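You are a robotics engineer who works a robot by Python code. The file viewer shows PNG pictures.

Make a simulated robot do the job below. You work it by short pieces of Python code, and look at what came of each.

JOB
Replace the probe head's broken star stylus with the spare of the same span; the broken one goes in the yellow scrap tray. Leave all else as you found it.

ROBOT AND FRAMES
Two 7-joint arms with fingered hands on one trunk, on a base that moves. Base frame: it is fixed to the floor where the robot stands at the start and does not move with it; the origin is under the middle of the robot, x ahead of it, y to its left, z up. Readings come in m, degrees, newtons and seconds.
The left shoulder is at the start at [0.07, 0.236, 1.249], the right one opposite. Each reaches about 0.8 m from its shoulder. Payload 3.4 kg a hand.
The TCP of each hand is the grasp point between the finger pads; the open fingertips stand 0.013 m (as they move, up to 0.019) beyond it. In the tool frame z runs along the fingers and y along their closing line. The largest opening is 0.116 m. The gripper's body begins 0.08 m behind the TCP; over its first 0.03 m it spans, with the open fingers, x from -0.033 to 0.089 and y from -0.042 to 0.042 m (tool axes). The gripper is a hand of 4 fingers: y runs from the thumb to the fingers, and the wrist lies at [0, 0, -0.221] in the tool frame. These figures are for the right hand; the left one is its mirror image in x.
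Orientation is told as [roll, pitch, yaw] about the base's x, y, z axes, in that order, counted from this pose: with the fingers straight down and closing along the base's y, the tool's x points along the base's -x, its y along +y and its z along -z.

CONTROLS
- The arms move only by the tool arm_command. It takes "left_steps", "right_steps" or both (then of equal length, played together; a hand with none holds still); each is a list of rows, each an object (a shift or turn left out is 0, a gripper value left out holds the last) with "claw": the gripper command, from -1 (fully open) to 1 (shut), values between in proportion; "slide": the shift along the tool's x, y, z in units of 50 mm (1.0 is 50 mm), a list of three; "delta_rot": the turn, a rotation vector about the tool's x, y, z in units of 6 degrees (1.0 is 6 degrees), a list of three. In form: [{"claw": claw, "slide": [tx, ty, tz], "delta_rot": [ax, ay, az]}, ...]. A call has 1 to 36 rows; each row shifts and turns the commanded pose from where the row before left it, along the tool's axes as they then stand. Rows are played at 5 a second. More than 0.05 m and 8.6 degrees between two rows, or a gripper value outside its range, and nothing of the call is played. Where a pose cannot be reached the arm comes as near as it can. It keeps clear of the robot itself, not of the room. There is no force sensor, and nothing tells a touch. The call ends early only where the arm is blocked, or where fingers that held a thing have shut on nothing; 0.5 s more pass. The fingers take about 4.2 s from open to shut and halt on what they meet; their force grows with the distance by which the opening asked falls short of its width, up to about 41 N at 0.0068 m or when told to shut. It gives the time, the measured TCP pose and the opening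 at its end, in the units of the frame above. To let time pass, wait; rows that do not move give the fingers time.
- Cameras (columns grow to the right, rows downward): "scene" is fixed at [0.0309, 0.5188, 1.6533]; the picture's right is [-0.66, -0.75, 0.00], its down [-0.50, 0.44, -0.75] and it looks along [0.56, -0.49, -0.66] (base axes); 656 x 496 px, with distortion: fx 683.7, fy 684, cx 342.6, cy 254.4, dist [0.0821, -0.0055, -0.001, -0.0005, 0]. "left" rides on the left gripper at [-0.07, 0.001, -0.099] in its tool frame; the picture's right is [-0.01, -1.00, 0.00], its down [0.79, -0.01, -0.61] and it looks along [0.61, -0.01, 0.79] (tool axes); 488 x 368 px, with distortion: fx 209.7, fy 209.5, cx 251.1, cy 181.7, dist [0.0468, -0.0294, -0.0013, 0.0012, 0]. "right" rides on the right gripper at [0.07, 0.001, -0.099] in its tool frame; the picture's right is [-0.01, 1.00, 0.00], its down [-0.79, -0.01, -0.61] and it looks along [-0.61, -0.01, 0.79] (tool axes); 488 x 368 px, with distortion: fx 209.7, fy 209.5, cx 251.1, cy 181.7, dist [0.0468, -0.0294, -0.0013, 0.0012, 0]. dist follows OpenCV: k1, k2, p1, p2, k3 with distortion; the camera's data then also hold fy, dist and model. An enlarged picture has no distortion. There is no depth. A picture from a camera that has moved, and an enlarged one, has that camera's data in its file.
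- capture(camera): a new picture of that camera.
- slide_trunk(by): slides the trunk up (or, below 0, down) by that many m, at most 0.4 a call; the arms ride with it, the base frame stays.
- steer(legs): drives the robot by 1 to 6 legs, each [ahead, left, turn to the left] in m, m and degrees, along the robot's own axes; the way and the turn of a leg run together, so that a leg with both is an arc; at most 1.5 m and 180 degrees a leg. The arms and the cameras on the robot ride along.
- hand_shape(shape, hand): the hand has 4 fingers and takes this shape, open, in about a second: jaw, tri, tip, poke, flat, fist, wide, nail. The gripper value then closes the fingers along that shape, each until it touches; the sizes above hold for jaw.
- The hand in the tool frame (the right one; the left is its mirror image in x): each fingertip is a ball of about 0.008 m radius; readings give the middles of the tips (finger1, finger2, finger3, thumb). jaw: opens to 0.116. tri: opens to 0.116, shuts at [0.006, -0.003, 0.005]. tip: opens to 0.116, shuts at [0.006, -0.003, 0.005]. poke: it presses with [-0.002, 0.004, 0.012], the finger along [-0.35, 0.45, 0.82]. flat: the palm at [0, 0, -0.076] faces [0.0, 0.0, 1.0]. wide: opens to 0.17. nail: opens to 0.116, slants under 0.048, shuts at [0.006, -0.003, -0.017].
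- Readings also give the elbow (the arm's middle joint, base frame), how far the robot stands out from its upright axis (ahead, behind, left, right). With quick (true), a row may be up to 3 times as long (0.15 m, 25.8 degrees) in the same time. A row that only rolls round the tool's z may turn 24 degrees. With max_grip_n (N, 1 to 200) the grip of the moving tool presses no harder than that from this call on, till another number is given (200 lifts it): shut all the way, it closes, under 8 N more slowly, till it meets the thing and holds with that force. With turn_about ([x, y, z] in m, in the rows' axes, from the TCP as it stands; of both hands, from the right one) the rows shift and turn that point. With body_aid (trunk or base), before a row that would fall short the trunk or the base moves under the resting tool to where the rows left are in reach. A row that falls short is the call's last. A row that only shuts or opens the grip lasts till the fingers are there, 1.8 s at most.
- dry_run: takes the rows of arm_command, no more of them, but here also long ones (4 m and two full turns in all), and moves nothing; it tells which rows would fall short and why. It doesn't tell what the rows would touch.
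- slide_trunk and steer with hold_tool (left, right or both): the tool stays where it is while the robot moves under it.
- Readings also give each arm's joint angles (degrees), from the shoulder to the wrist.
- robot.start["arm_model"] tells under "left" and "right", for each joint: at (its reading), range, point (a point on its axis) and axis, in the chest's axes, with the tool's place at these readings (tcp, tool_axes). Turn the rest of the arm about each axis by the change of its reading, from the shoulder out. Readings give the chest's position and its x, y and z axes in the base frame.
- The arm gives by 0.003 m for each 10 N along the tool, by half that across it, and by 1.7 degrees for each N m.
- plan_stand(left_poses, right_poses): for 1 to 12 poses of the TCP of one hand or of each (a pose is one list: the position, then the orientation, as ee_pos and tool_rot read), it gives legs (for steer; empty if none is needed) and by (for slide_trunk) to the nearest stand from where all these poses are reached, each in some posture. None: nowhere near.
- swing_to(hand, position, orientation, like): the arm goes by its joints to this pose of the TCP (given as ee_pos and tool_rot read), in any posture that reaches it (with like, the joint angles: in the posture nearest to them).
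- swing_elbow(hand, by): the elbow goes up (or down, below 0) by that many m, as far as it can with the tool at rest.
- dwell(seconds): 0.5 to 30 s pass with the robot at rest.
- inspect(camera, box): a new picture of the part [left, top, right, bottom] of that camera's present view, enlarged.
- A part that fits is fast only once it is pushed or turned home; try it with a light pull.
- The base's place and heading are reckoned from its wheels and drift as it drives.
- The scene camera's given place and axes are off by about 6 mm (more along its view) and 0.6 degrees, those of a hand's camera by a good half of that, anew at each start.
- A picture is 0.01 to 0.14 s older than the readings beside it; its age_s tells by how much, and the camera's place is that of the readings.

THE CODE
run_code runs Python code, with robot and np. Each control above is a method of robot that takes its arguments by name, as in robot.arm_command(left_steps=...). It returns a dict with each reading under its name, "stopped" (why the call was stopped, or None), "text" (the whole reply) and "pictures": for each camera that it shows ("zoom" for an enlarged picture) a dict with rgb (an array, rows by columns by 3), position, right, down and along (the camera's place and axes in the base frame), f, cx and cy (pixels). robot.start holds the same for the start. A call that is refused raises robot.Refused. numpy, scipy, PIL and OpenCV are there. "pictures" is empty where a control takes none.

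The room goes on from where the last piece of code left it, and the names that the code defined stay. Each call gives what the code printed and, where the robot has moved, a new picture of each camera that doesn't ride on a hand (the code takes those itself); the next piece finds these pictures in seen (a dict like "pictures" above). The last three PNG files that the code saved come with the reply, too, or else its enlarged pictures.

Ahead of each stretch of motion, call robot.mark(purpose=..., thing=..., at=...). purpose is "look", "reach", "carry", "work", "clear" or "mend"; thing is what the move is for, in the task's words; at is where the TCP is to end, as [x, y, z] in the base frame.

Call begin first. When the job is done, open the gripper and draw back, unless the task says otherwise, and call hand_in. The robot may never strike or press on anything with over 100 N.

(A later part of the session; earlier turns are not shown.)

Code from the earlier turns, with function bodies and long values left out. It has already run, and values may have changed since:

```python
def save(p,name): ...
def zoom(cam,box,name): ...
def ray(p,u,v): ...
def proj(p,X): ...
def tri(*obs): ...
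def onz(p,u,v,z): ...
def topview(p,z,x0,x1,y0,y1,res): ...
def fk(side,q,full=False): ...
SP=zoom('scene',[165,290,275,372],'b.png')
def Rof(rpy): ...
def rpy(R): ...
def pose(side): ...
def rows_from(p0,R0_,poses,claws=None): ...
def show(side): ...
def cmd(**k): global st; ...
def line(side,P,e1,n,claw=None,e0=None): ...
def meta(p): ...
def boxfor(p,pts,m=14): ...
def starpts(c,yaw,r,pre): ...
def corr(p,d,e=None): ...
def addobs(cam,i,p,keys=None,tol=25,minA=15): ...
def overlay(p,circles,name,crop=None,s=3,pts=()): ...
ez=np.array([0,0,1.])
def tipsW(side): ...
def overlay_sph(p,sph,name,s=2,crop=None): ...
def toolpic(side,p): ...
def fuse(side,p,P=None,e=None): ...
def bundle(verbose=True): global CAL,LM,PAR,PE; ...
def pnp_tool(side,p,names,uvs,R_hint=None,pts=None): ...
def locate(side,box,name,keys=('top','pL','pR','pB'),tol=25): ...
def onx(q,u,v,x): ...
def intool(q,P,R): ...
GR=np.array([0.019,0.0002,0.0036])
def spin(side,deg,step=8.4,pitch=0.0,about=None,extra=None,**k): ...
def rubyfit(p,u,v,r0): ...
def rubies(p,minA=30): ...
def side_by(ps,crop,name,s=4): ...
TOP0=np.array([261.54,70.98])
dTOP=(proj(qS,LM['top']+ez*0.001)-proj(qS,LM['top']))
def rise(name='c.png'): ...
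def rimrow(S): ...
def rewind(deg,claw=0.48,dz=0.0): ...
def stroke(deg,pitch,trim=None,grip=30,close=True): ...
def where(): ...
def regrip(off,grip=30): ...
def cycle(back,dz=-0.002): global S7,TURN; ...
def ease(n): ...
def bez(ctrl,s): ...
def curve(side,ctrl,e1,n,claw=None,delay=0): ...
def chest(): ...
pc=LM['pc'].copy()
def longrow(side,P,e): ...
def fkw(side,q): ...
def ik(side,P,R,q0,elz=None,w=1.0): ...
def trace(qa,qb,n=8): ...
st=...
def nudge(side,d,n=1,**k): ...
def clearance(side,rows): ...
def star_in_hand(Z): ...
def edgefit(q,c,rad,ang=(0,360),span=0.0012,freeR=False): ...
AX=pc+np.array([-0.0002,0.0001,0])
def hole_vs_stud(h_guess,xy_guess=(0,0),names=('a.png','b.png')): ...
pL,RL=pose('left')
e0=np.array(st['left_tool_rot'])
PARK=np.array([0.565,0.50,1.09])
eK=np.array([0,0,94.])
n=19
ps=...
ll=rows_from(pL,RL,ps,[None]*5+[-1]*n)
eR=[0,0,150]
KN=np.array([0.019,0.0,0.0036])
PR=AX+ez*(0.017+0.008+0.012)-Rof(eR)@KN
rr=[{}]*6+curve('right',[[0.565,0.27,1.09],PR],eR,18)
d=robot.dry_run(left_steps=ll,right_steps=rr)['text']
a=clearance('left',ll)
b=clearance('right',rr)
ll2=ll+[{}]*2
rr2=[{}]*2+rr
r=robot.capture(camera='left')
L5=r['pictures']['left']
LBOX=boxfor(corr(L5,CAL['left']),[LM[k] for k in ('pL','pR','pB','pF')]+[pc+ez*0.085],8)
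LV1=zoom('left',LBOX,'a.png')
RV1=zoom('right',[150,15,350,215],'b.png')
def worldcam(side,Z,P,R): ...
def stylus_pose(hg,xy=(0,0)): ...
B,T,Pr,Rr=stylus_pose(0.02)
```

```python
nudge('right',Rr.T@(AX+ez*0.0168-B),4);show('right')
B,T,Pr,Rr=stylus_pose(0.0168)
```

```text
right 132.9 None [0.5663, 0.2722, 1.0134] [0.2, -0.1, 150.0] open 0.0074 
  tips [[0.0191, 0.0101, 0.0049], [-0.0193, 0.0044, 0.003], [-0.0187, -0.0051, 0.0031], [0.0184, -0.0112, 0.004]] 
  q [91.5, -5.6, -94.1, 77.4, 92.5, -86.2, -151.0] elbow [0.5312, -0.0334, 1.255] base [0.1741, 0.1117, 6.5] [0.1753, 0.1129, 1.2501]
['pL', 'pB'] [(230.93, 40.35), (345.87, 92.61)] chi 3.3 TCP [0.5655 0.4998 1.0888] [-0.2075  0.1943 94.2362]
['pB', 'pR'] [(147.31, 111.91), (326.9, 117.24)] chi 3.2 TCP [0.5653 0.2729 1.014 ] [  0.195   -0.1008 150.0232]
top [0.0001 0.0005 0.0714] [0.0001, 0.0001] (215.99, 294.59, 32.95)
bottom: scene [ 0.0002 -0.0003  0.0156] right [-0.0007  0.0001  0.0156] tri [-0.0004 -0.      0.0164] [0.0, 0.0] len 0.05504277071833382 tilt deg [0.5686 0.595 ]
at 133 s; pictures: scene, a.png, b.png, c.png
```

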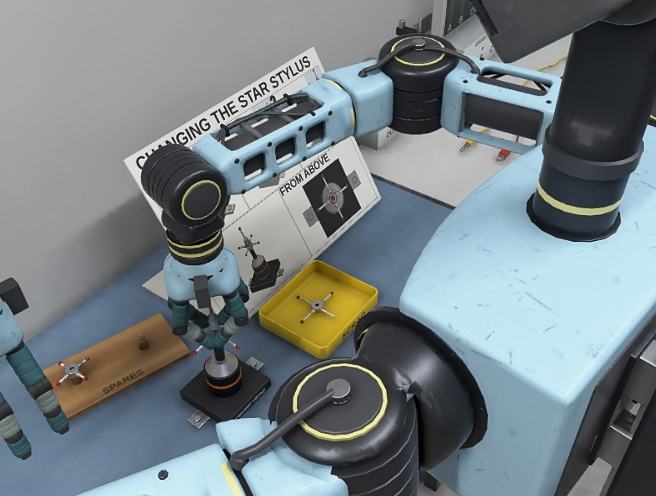

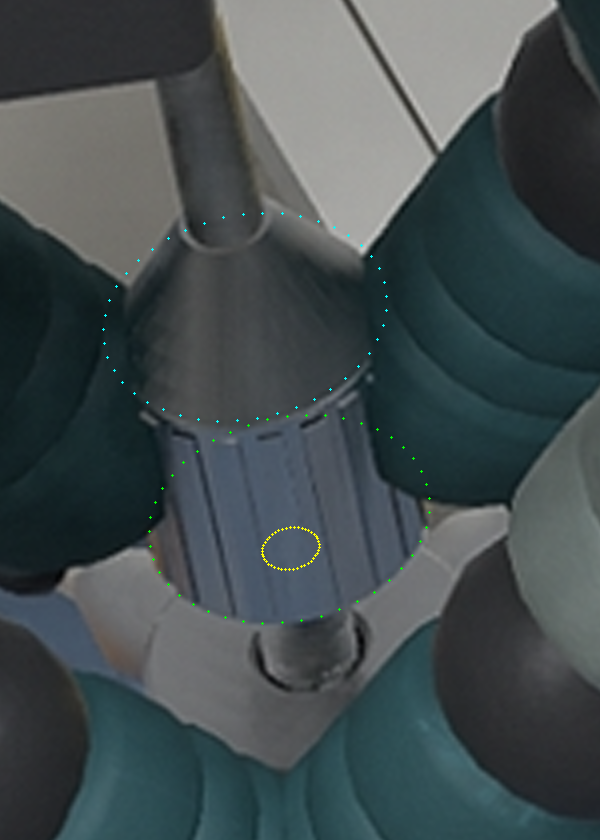

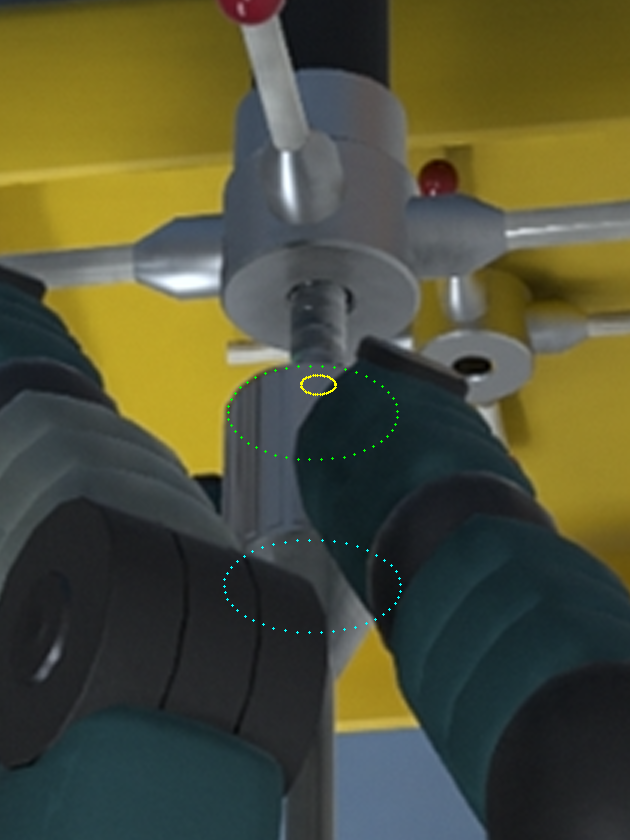

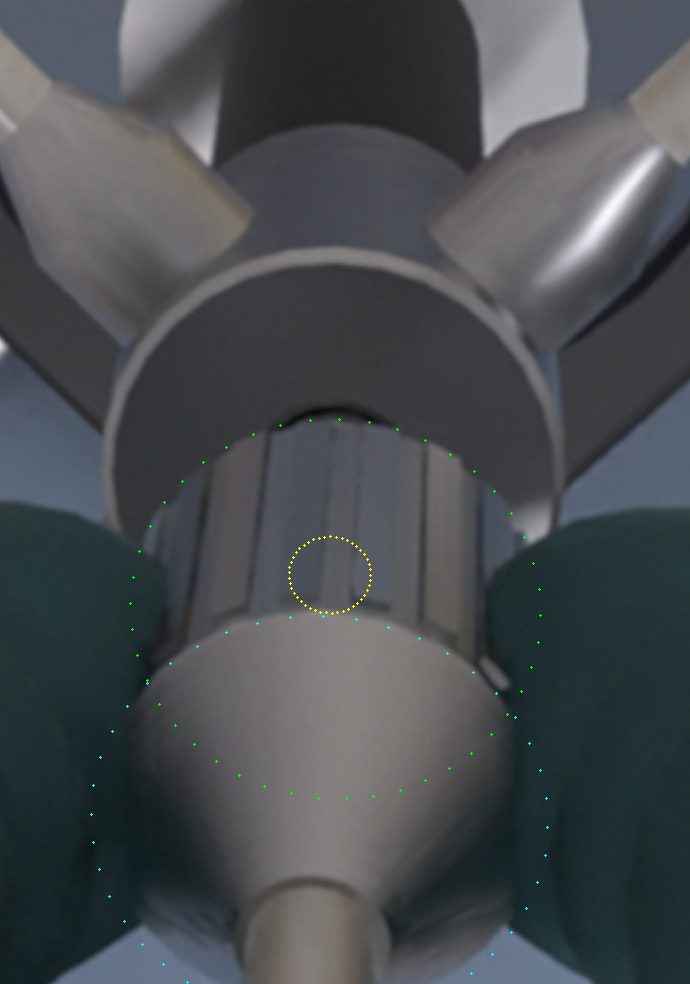

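```python
dn=Rr.T@np.array([0,0,-1.]);d0=Rr.T@np.array([0.0002,0,-0.001])
cmd(right_steps=[{'slide':list(d0/0.05)}]+[{'slide':list(dn*a/0.05)} for a in (0.0015,0.0015,0.0015,0.0015,0.0015)]);show('right')
B,T,Pr,Rr=stylus_pose(0.009)
```

```text
right 134.6 None [0.5669, 0.2734, 1.0066] [0.1, -0.1, 150.1] open 0.0072 
  tips [[0.0191, 0.0101, 0.0049], [-0.0193, 0.0044, 0.003], [-0.0187, -0.0051, 0.0031], [0.0184, -0.0112, 0.004]] 
  q [92.0, -5.6, -95.7, 77.5, 93.2, -84.6, -151.0] elbow [0.5306, -0.0316, 1.2562] base [0.1741, 0.1117, 6.5] [0.1757, 0.1144, 1.2503]
['pL', 'pB'] [(229.58, 41.59), (344.74, 94.14)] chi 5.0 TCP [0.5659 0.5    1.0884] [-0.2054  0.1825 94.2426]
['pB', 'pR'] [(143.09, 118.4), (331.19, 124.02)] chi 2.9 TCP [0.5656 0.2728 1.007 ] [  0.099  -0.1   150.113]
top [ 0.     -0.      0.0643] [0.0, 0.0] (220.72, 294.68, 32.91)
bottom: scene [ 0.0007 -0.0004  0.0085] right [ 0.0021 -0.0013  0.0085] tri [ 0.0017 -0.0009  0.0072] [0.0001, 0.0001] len 0.057062806223263145 tilt deg [-1.7138  0.9393]
at 135 s; pictures: scene, a.png, b.png, c.png
```

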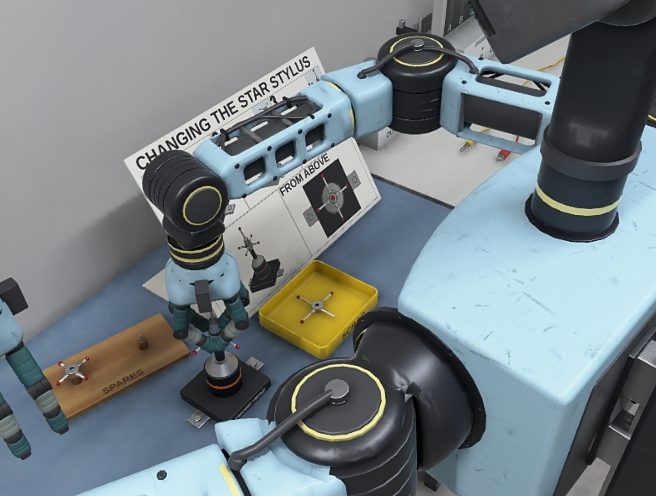

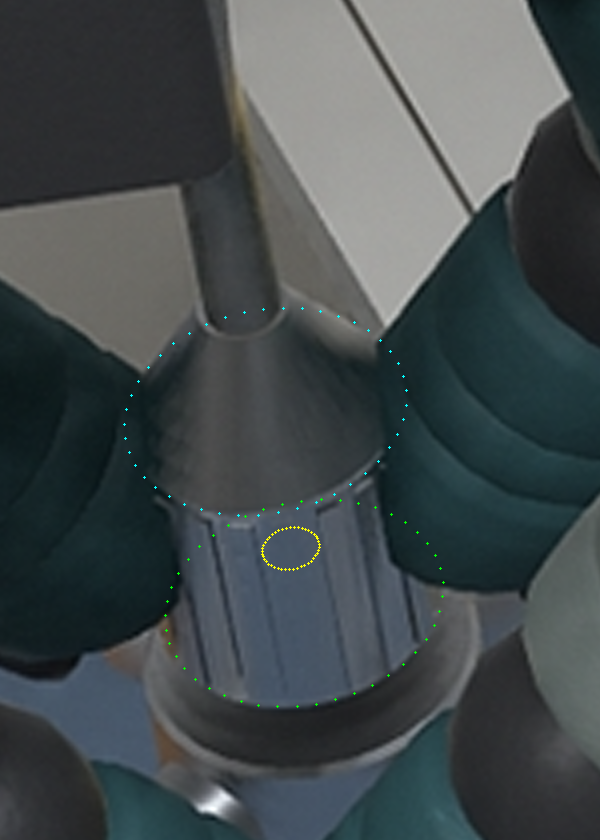

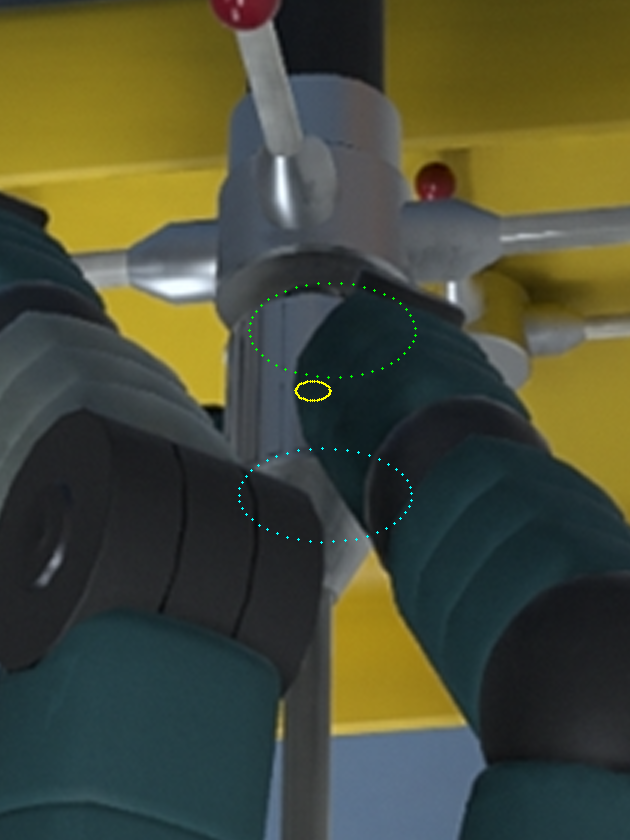

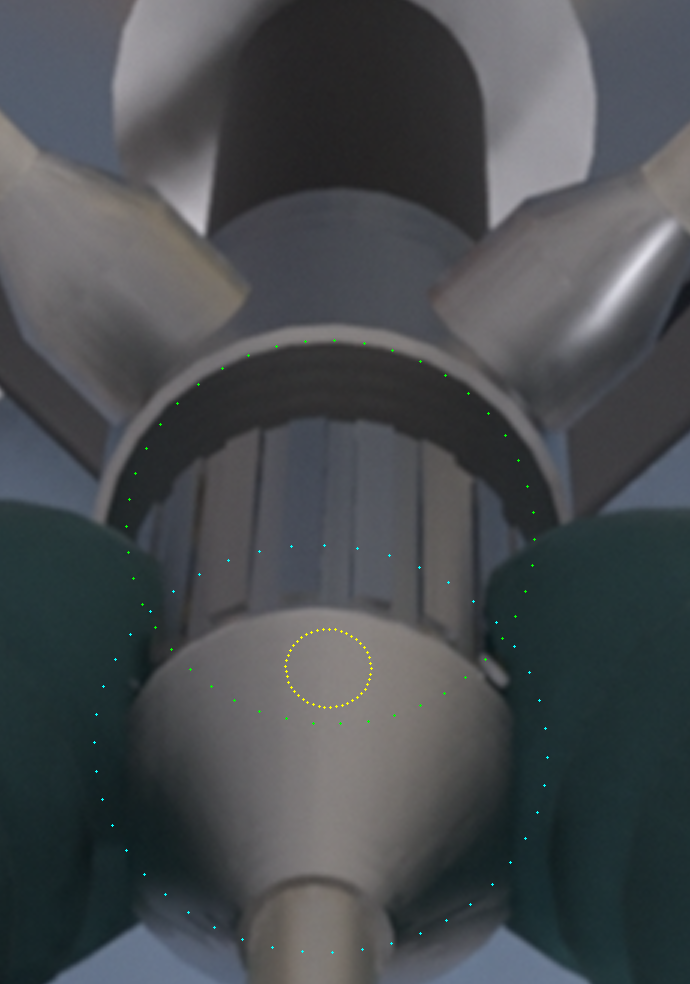

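```python
robot.mark(purpose='work',thing='centre stylus',at=[0.565,0.256,1.0055])
stroke(-207,0.002,close=False);IN=207;show('right')
S16=rise()
def toph():
    Zl,Pl,Rl=locate('left',LBOX,'a.png',keys=('pL','pB','pF'),tol=12);Zr_,Pr,Rr=locate('right',[150,15,350,215],'b.png',keys=('pR','pB','pL','pF'),tol=12)
    G=robot.inspect(camera='right',box=[190,105,310,225])['pictures']['zoom'];out=[]
    for q,p_ in ((worldcam('left',Zl,Pl,Rl),Zl),(worldcam('right',G,Pr,Rr),G)):
        t=max(rubies(p_),key=lambda a:a[2]);o,d=ray(q,*t[:2]);s=(AX[:2]-o[:2])@d[:2]/(d[:2]@d[:2]);out.append(((o+s*d-AX).round(5),t))
    print('top',out);return Pr,Rr
toph();
```

```text
right 140.1 None [0.593, 0.2484, 1.0058] [-0.2, -0.3, -57.1] open 0.0072 
  tips [[0.0191, 0.0101, 0.0049], [-0.0193, 0.0044, 0.003], [-0.0187, -0.0051, 0.0031], [0.0184, -0.0112, 0.004]] 
  q [96.2, -1.4, -100.2, 78.6, 98.0, -81.2, 52.2] elbow [0.5387, -0.0531, 1.2727] base [0.1741, 0.1117, 6.5] [0.1772, 0.115, 1.248]
[(260.15, 61.87, 19.06), (169.71, 194.73, 9.1), (431.34, 346.84, 13.76), (175.05, 379.42, 13.91)]
rise mm 2.66 side px 0.41
['pL', 'pB', 'pF'] [(229.31, 42.21), (344.41, 94.47), (148.63, 111.33)] chi 5.3 TCP [0.5664 0.4999 1.088 ] [-0.1907  0.1833 94.2192]
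['pL', 'pF', 'pR'] [(282.75, 86.45), (120.88, 171.8), (205.42, 299.4)] chi 6.8 TCP [0.5925 0.2474 1.0067] [ -0.209   -0.2999 -57.0446]
top [(array([0.0001, 0.    , 0.0638]), (242.94, 276.18, 12.21)), (array([0.0002, 0.0001, 0.0637]), (221.7, 293.3, 32.88))]
at 140 s; pictures: scene, c.png, a.png, b.png
```

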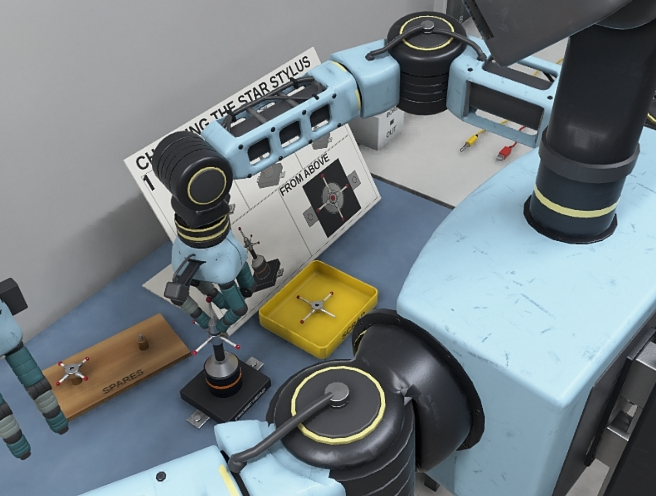

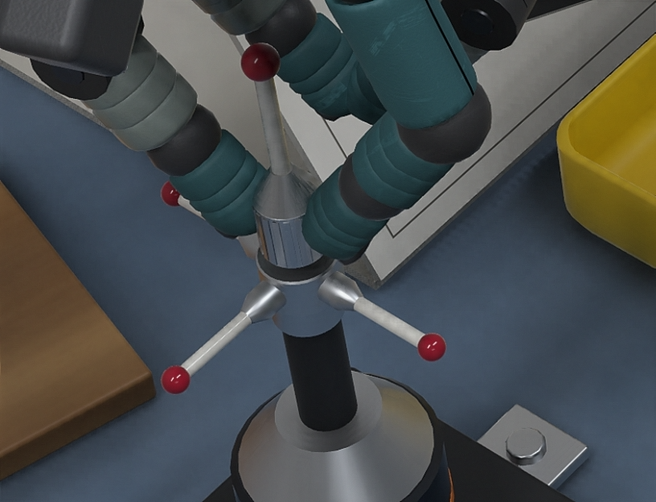

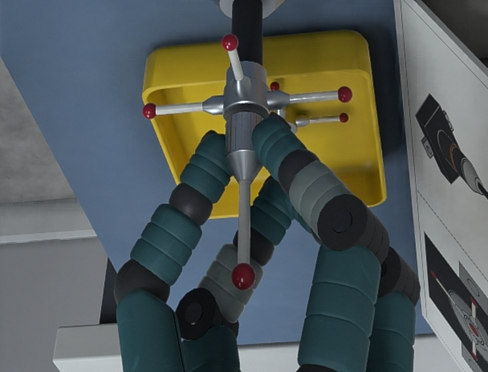

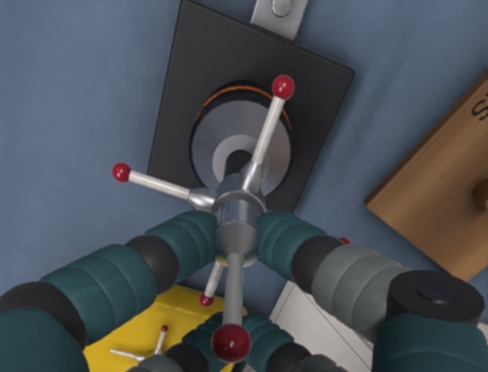

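```python
REM=2.66/0.7*360
def where():
    Z,P,R=locate('right',[150,15,350,215],'b.png',keys=('pL','pR','pB','pF'),tol=12);k=R.T@(pc+ez*(0.0178+0.0007*REM/360)-P);print('REM',round(REM),'knurl in tool',k,'off',k-GR)
    G=robot.inspect(camera='right',box=[190,105,310,225])['pictures']['zoom'];print([r_ for r_ in rubies(G) if r_[2]>25]);return k-GR
stroke(-107,0.001,close=False);REM-=107;show('right');where()
rewind(326,dz=0.001);show('right');off=where()
S17=rise();side_by([S16,S17],[235,150,365,310],'a.png',5)
```

```text
right 143.2 None [0.5642, 0.2577, 1.0061] [-0.1, -0.2, -164.3] open 0.0072 
  tips [[0.0191, 0.0101, 0.0049], [-0.0193, 0.0044, 0.003], [-0.0187, -0.0051, 0.0031], [0.0184, -0.0112, 0.004]] 
  q [99.7, -3.5, -103.5, 82.1, 101.7, -77.5, 163.6] elbow [0.5289, -0.0438, 1.2905] base [0.1741, 0.1117, 6.5] [0.1771, 0.1152, 1.2487]
['pB', 'pL', 'pR'] [(240.76, 76.06), (119.18, 205.4), (352.6, 215.12)] chi 7.5 TCP [0.5638 0.258  1.0065] [  -0.1114   -0.1994 -164.2293]
REM 1261 knurl in tool [ 0.0193 -0.0001  0.0022] off [ 0.0003 -0.0003 -0.0014]
[(219.63, 292.72, 33.0)]
right 149.1 None [0.5638, 0.2678, 1.0051] [-0.1, -0.1, 162.1] open 0.0309 
  tips [[0.0185, 0.0235, 0.0051], [-0.0187, 0.0235, 0.004], [-0.0197, -0.0229, 0.0041], [0.0192, -0.0247, 0.0036]] 
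  q [91.1, -4.7, -95.1, 78.9, 92.1, -85.0, -162.3] elbow [0.5316, -0.0332, 1.2543] base [0.1741, 0.1117, 6.5] [0.1751, 0.1125, 1.2513]
['pB', 'pR', 'pF'] [(157.94, 96.47), (342.76, 142.37), (289.36, 290.25)] chi 8.7 TCP [0.5626 0.2685 1.006 ] [ -0.0897  -0.1033 162.0393]
REM 1261 knurl in tool [ 0.0203 -0.0012  0.0018] off [ 0.0013 -0.0014 -0.0018]
[(212.28, 289.89, 33.0)]
[(178.0, 186.02, 6.99), (431.03, 347.21, 13.48), (174.39, 380.01, 13.35)]
at 149 s; pictures: scene, b.png, c.png, a.png
```

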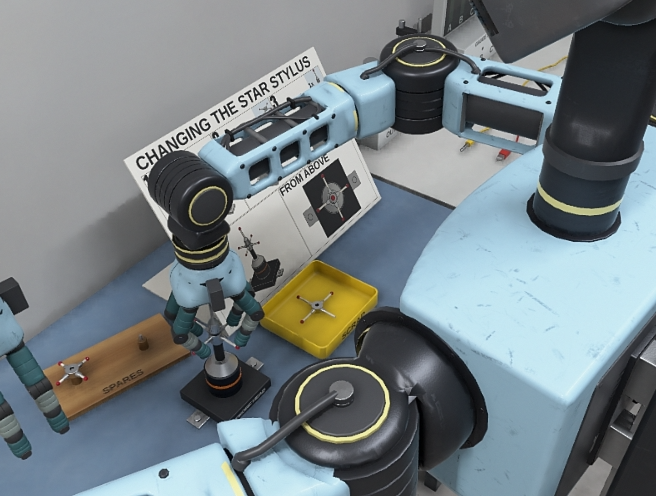

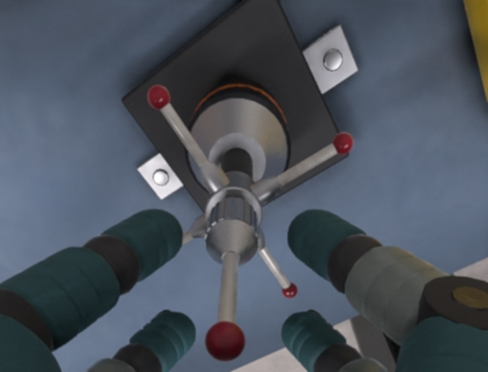

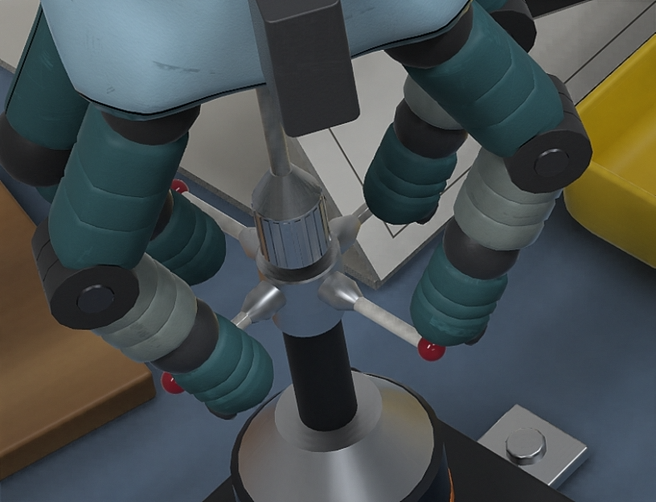

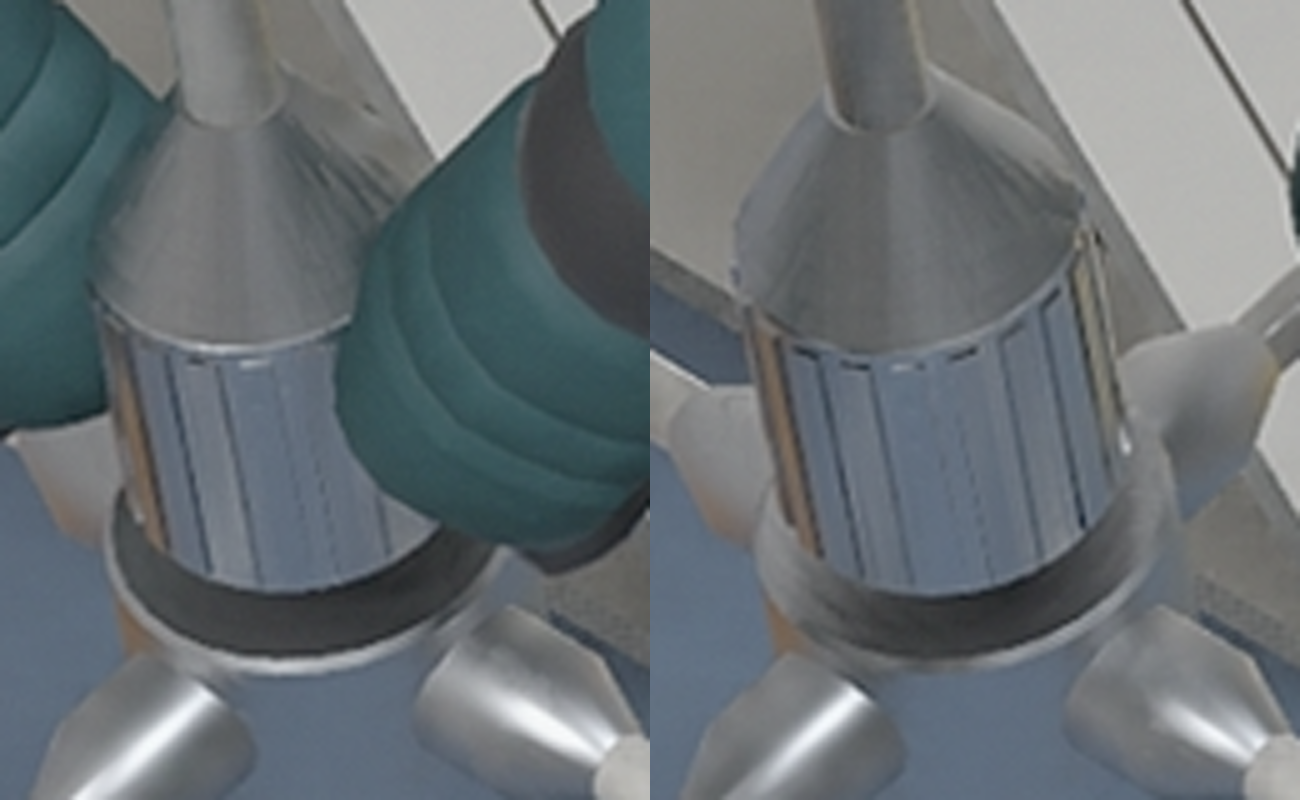

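```python
def where():
    Z,P,R=locate('right',[150,15,350,215],'b.png',keys=('pL','pR','pB','pF'),tol=12);k=R.T@(pc+ez*(0.0167+0.0007*max(REM,0)/360)-P);print('REM',round(REM),'knurl in tool',k,'off',k-GR)
    G=robot.inspect(camera='right',box=[190,105,310,225])['pictures']['zoom'];print([r_ for r_ in rubies(G) if r_[2]>25]);return k-GR
def rise(name='c.png'):
    global RISE
    S=zoom('scene',[165,290,275,372],name);rb=rubies(S);print(rb);RISE=None
    for u,v,r_ in rb:
        if r_>17: d=np.array([u,v])-TOP0;RISE=d@dTOP/(dTOP@dTOP);print('rise mm',round(RISE,3))
    return S
def yaw_to(target):
    return -((st['right_tool_rot'][2]-target)%360)
def screw_cycle():
    global REM
    off=where();assert np.abs(off).max()<0.004
    stroke(yaw_to(-57),0.0012,trim=off*[0.7,0.9,0.9]);show('right');rise();REM=RISE/0.7*360
    a=yaw_to(-164);stroke(a,0.0012,close=False);REM+=a;show('right')
    rewind(326,dz=0.001);show('right')
screw_cycle();off=where()
```

```text
['pB', 'pR', 'pF'] [(157.93, 96.46), (342.74, 142.39), (289.34, 290.22)] chi 8.5 TCP [0.5626 0.2685 1.0061] [ -0.0898  -0.1036 162.0399]
REM 1261 knurl in tool [ 0.0203 -0.0012  0.0029] off [ 0.0013 -0.0014 -0.0007]
[(212.26, 289.9, 33.02)]
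right 156.6 None [0.591, 0.2463, 1.0063] [0.2, 0.2, -57.1] open 0.0058 
  tips [[0.0193, 0.0119, 0.0041], [-0.019, 0.0044, 0.0031], [-0.0188, -0.0041, 0.0027], [0.0191, -0.0108, 0.004]] 
  q [95.4, -1.3, -99.9, 78.5, 97.2, -81.0, 52.1] elbow [0.5341, -0.0522, 1.2693] base [0.174, 0.1117, 6.5] [0.1751, 0.1122, 1.2507]
[(260.3, 64.36, 18.96), (169.49, 194.85, 8.94), (431.32, 346.84, 13.76), (175.05, 379.44, 13.91)]
rise mm 1.946
right 160.0 None [0.5653, 0.2581, 1.0053] [0.0, -0.1, -164.1] open 0.0058 
  tips [[0.0193, 0.0119, 0.0041], [-0.019, 0.0044, 0.0031], [-0.0188, -0.0041, 0.0027], [0.0175, -0.0118, 0.0053]] 
  q [99.9, -3.8, -103.6, 81.6, 102.1, -77.4, 163.2] elbow [0.5305, -0.0428, 1.2878] base [0.174, 0.1117, 6.5] [0.1754, 0.1144, 1.2487]
right 166.1 None [0.5642, 0.2692, 1.0065] [0.1, -0.3, 162.0] open 0.0312 
  tips [[0.0192, 0.0242, 0.0053], [-0.0182, 0.0217, 0.0043], [-0.0187, -0.0224, 0.0047], [0.0179, -0.0235, 0.0045]] 
  q [90.4, -4.8, -94.5, 78.3, 91.3, -85.5, -162.7] elbow [0.5292, -0.0353, 1.2533] base [0.1741, 0.1117, 6.5] [0.175, 0.113, 1.2525]
['pB', 'pR', 'pF'] [(165.28, 100.79), (347.03, 147.89), (291.94, 292.72)] chi 3.1 TCP [0.5645 0.2696 1.0067] [  0.0936  -0.2934 162.0411]
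REM 894 knurl in tool [0.0189 0.0005 0.0041] off [-0.0001  0.0003  0.0005]
[(225.32, 291.17, 32.14)]
at 166 s; pictures: scene, c.png, b.png
```

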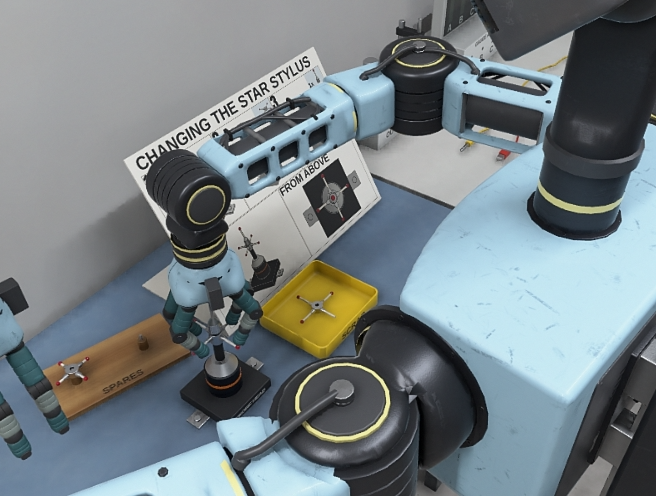

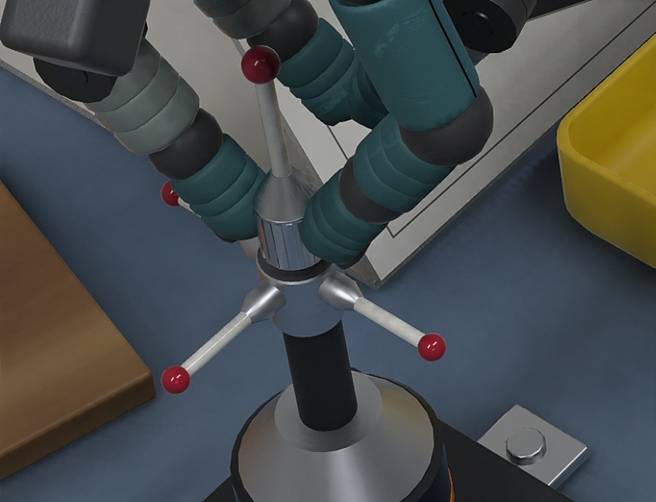

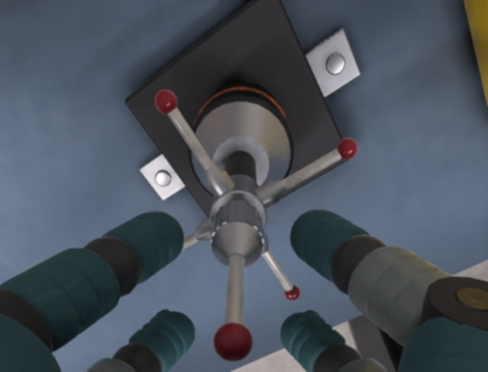

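```python
screw_cycle()
assert 450<REM<700
screw_cycle();off=where()
S18=rise();side_by([SP,S18],[235,150,365,310],'a.png',5)
```

```text
['pB', 'pR', 'pF'] [(165.29, 100.81), (346.99, 147.89), (291.92, 292.72)] chi 3.1 TCP [0.5645 0.2696 1.0067] [  0.0937  -0.2931 162.0411]
REM 894 knurl in tool [0.0189 0.0004 0.0042] off [-0.0001  0.0002  0.0006]
[(225.3, 291.15, 32.16)]
right 173.7 None [0.5923, 0.2488, 1.004] [0.2, -0.1, -57.4] open 0.0067 
  tips [[0.0192, 0.0108, 0.004], [-0.0191, 0.0052, 0.0038], [-0.019, -0.0035, 0.0045], [0.0177, -0.0118, 0.0031]] 
  q [95.5, -1.2, -100.1, 78.6, 97.1, -81.0, 52.4] elbow [0.5359, -0.0523, 1.2689] base [0.1741, 0.1117, 6.5] [0.1765, 0.1139, 1.2506]
[(260.78, 66.74, 19.01), (169.53, 195.15, 8.81), (431.35, 346.79, 13.76), (175.04, 379.42, 13.91)]
rise mm 1.244
right 177.0 None [0.5643, 0.257, 1.0055] [0.0, -0.2, -163.5] open 0.0067 
  tips [[0.0192, 0.0108, 0.004], [-0.0191, 0.0052, 0.0038], [-0.019, -0.0035, 0.0045], [0.0194, -0.0118, 0.0026]] 
  q [98.9, -3.7, -102.9, 81.7, 100.9, -78.1, 163.0] elbow [0.5294, -0.0424, 1.2845] base [0.1741, 0.1116, 6.5] [0.1772, 0.1128, 1.2487]
right 183.0 None [0.5651, 0.2689, 1.0071] [0.0, -0.1, 162.7] open 0.0301 
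  tips [[0.0195, 0.0231, 0.0039], [-0.0186, 0.0225, 0.0047], [-0.0191, -0.0225, 0.0056], [0.0191, -0.023, 0.0052]] 
  q [91.5, -4.9, -95.3, 78.5, 92.5, -84.8, -163.2] elbow [0.5314, -0.0365, 1.2542] base [0.1741, 0.1117, 6.5] [0.1767, 0.113, 1.2496]
['pB', 'pR', 'pF'] [(165.63, 100.76), (346.32, 149.3), (290.49, 292.93)] chi 0.5 TCP [0.5645 0.2691 1.0071] [ -0.0002  -0.1004 162.7045]
REM 533 knurl in tool [0.0187 0.0002 0.0054] off [-0.0003 -0.      0.0018]
[(222.96, 286.27, 31.73)]
right 190.8 None [0.5928, 0.2463, 1.0029] [-0.1, 0.1, -57.3] open 0.007 
  tips [[0.0191, 0.0109, 0.0037], [-0.019, 0.0052, 0.0043], [-0.0189, -0.0033, 0.0032], [0.0189, -0.0106, 0.0026]] 
  q [94.1, -1.3, -98.9, 78.2, 95.9, -81.9, 52.3] elbow [0.5354, -0.0516, 1.267] base [0.1741, 0.1116, 6.5] [0.1767, 0.1138, 1.2505]
[(261.36, 69.05, 19.01), (173.36, 192.91, 12.66), (431.32, 346.78, 13.76), (175.06, 379.43, 13.93)]
rise mm 0.557
right 194.0 None [0.5652, 0.2575, 1.0026] [-0.1, -0.3, -164.1] open 0.007 
  tips [[0.0183, 0.0114, 0.0033], [-0.019, 0.0052, 0.0043], [-0.0189, -0.0033, 0.0032], [0.0195, -0.011, 0.0038]] 
  q [98.1, -3.7, -102.6, 81.2, 100.4, -78.5, 163.2] elbow [0.5318, -0.0433, 1.284] base [0.174, 0.1117, 6.5] [0.176, 0.1132, 1.2491]
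right 199.9 None [0.5648, 0.2704, 1.0055] [0.1, -0.1, 162.3] open 0.0321 
  tips [[0.0188, 0.023, 0.004], [-0.0195, 0.0228, 0.0039], [-0.0187, -0.0231, 0.0045], [0.019, -0.0232, 0.0044]] 
  q [91.4, -5.0, -95.5, 78.5, 92.5, -84.6, -162.7] elbow [0.5297, -0.0311, 1.2553] base [0.1741, 0.1117, 6.5] [0.1751, 0.1143, 1.2514]
['pB', 'pR', 'pF'] [(166.2, 96.25), (350.14, 144.37), (293.71, 291.55)] chi 2.4 TCP [0.5634 0.2704 1.0058] [  0.1011  -0.0987 162.3028]
REM 180 knurl in tool [0.0202 0.0009 0.0047] off [0.0012 0.0007 0.0011]
[(228.47, 280.42, 32.36)]
[(173.96, 187.73, 9.16), (431.13, 346.67, 13.87), (165.89, 386.07, 3.84)]
at 200 s; pictures: scene, b.png, c.png, a.png
```

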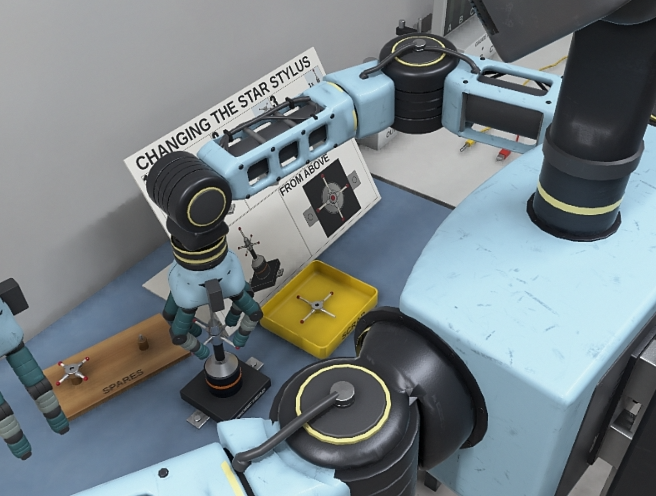

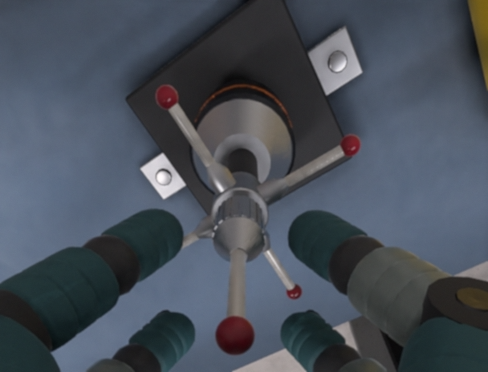

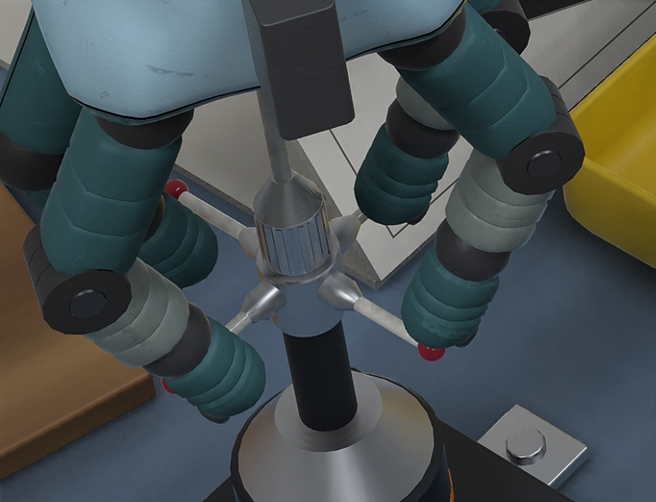

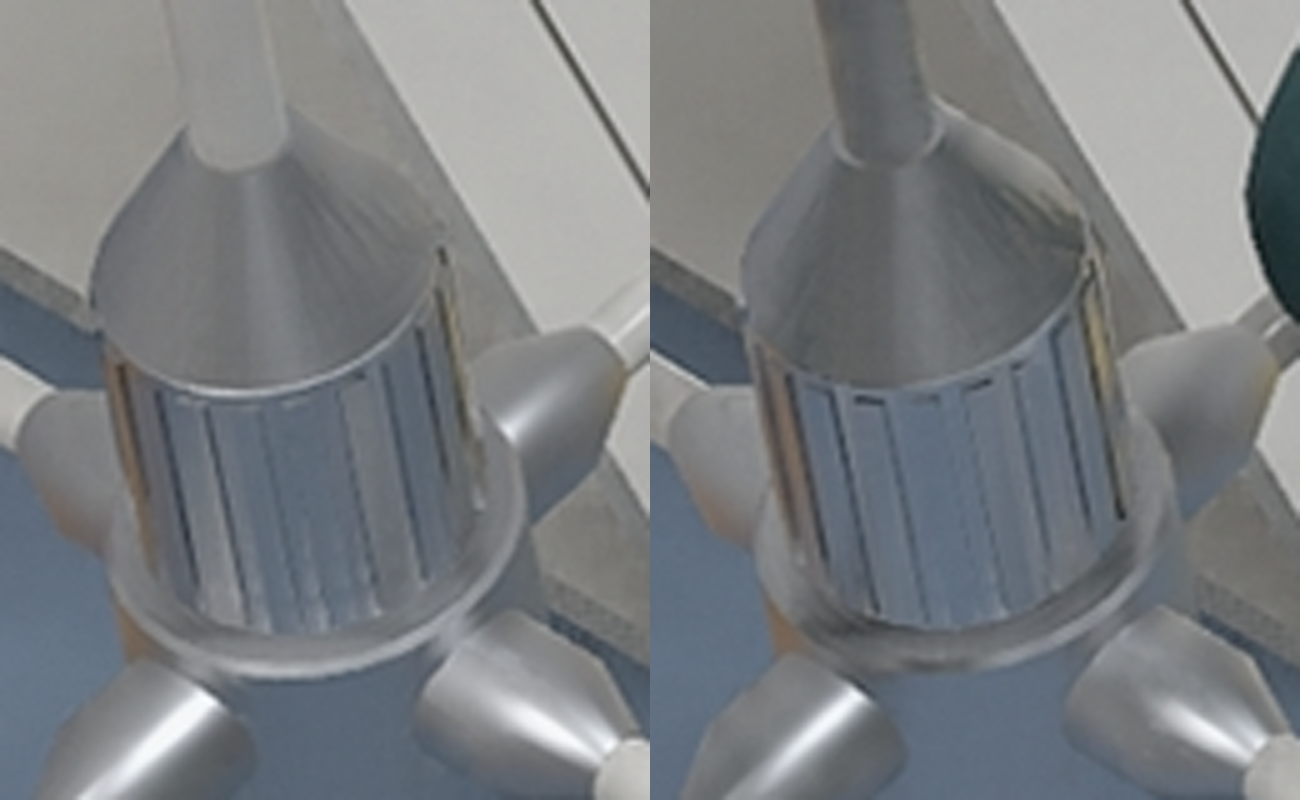

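```python
def knurlpics():
    return robot.inspect(camera='right',box=[206,100,287,170])['pictures']['zoom'],robot.inspect(camera='scene',box=[165,290,275,372])['pictures']['zoom'],robot.inspect(camera='left',box=LBOX)['pictures']['zoom']
stroke(-130,0.001,trim=off*[0.8,0.9,1.2]);show('right')
K1=knurlpics();print(rubies(K1[1]),rubies(K1[2]));save(K1[0],'a.png');save(K1[1],'b.png');save(K1[2],'c.png')
```

```text
right 205.4 None [0.5974, 0.2739, 1.0029] [0.4, 0.0, 31.7] open 0.0068 
  tips [[0.0185, 0.0121, 0.0041], [-0.0194, 0.004, 0.0042], [-0.0192, -0.0048, 0.0038], [0.0178, -0.0113, 0.0027]] 
  q [91.9, -6.8, -96.7, 69.5, 94.4, -83.8, -39.6] elbow [0.5279, -0.0254, 1.2568] base [0.1741, 0.1117, 6.5] [0.1743, 0.1143, 1.2495]
[(261.92, 70.44, 18.53), (419.79, 161.95, 12.69), (431.34, 346.78, 13.75), (175.07, 379.48, 13.9)] [(231.84, 40.08, 7.96), (151.15, 109.65, 6.72), (246.35, 265.3, 12.27)]
at 205 s; pictures: scene, a.png, b.png, c.png
```

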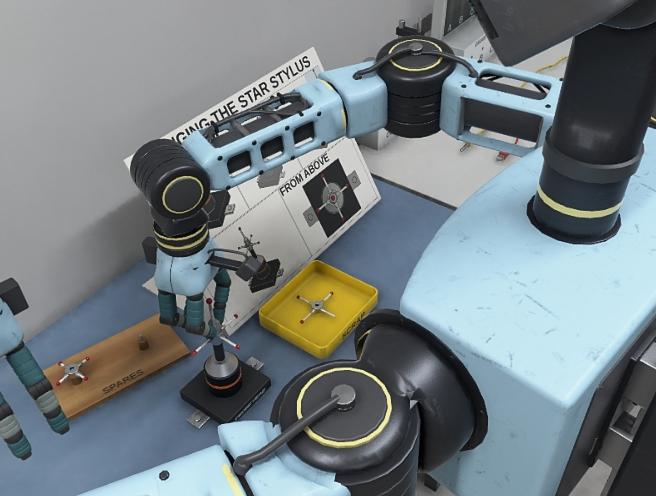

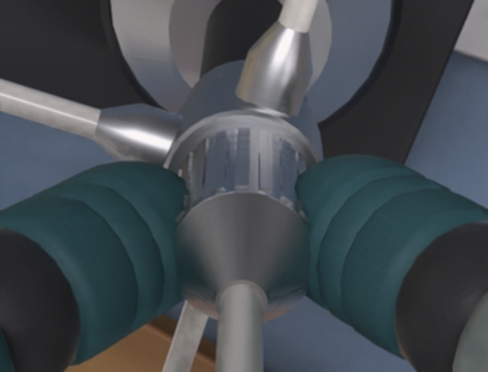

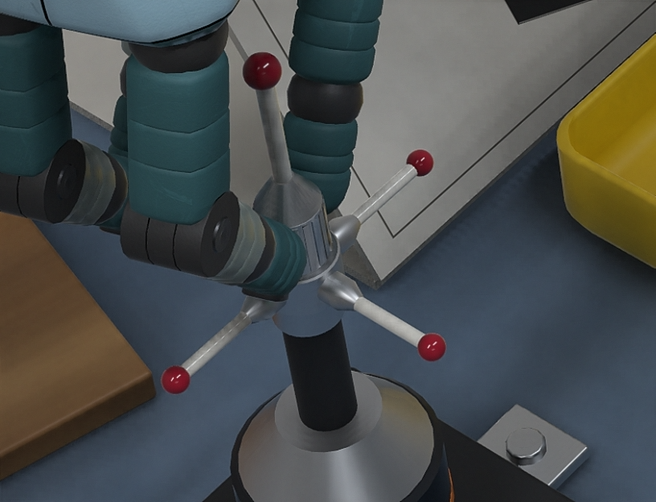

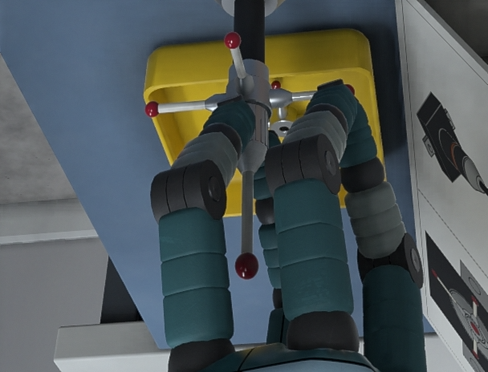

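```python
spin('right',-50,step=6.3);show('right')
K2=knurlpics();print(rubies(K2[1]));side_by([K1[0],K2[0]],[150,90,340,260],'a.png',4);side_by([SP,K1[1],K2[1]],[240,170,350,300],'b.png',4);save(K2[1],'c.png')
```

```text
right 207.5 None [0.6004, 0.2582, 1.003] [-0.1, 0.2, -17.9] open 0.0067 
  tips [[0.0188, 0.0106, 0.0045], [-0.0194, 0.004, 0.0042], [-0.0192, -0.0048, 0.0038], [0.0193, -0.0113, 0.0029]] 
  q [93.3, -3.5, -98.2, 73.5, 95.7, -82.7, 10.7] elbow [0.5339, -0.0398, 1.2591] base [0.1741, 0.1117, 6.5] [0.1745, 0.1141, 1.2487]
[(261.23, 70.85, 19.01), (423.49, 162.68, 10.13), (430.87, 347.31, 13.71), (174.59, 379.14, 13.92)]
at 208 s; pictures: scene, a.png, b.png, c.png
```

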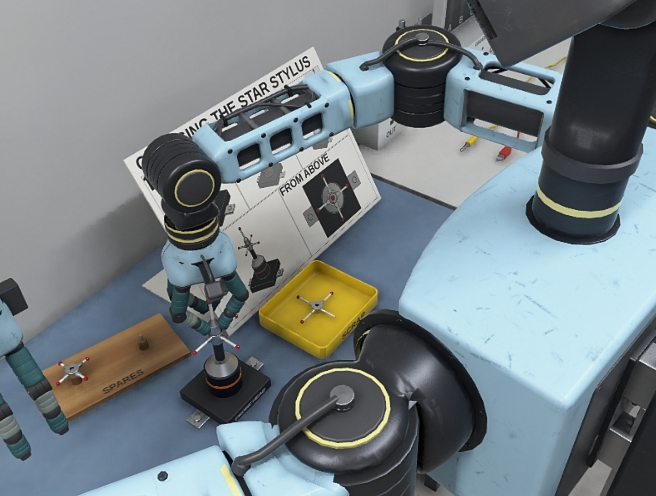

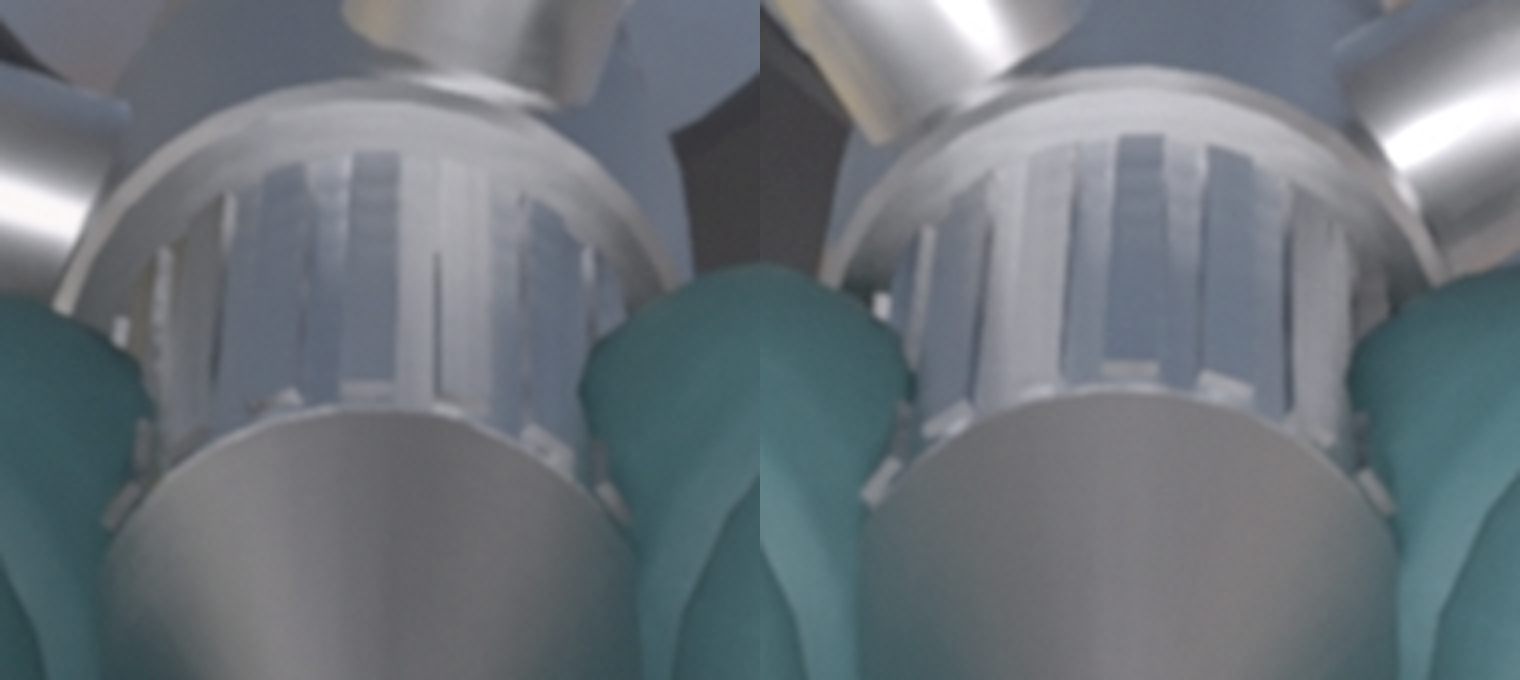

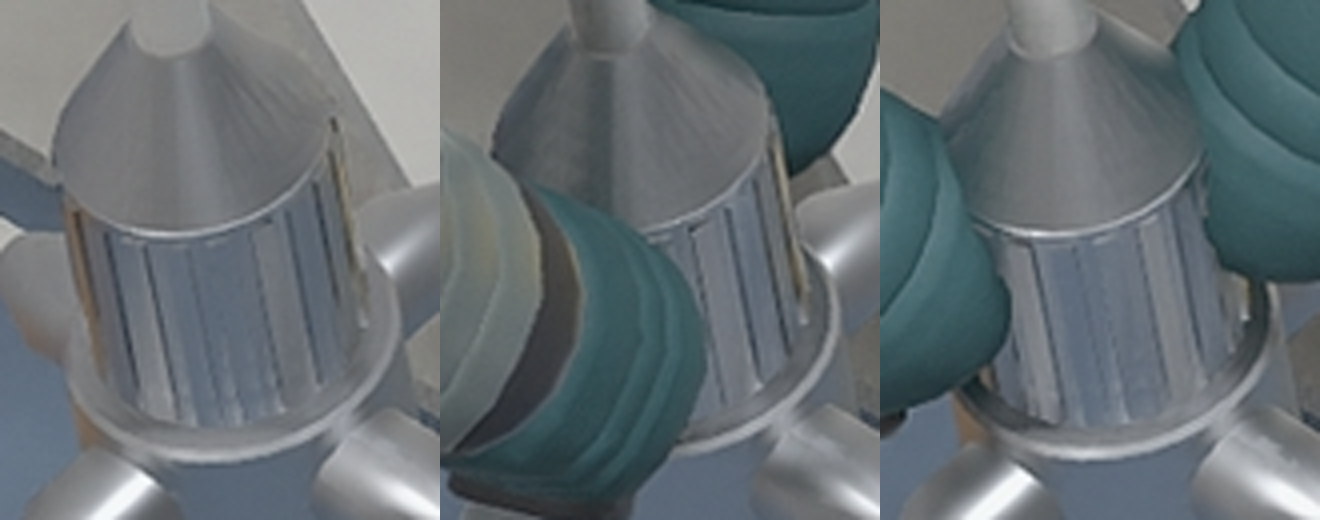

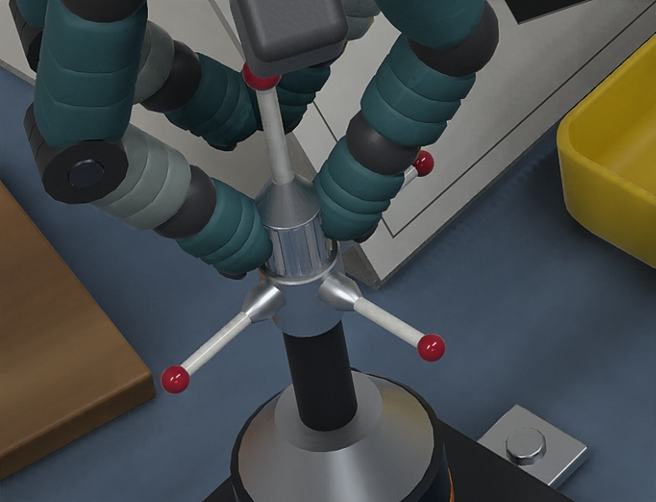

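```python
spin('right',-11,step=4);show('right')
K3=knurlpics();print(rubies(K3[1]));side_by([K2[0],K3[0]],[150,90,340,260],'a.png',4);side_by([K2[1],K3[1]],[240,170,350,300],'b.png',6)
```

```text
right 208.6 None [0.5992, 0.2537, 1.0017] [0.2, 0.1, -28.9] open 0.0067 
  tips [[0.0188, 0.0106, 0.0045], [-0.0194, 0.004, 0.0042], [-0.0192, -0.0048, 0.0038], [0.0192, -0.0109, 0.0041]] 
  q [93.3, -2.6, -98.1, 75.2, 95.2, -82.5, 22.3] elbow [0.5313, -0.0438, 1.2626] base [0.1741, 0.1116, 6.5] [0.1769, 0.1131, 1.2485]
[(263.04, 83.49, 6.65), (426.29, 169.21, 4.45), (430.69, 347.49, 13.74), (174.42, 379.04, 13.92)]
at 209 s; pictures: scene, a.png, b.png
```

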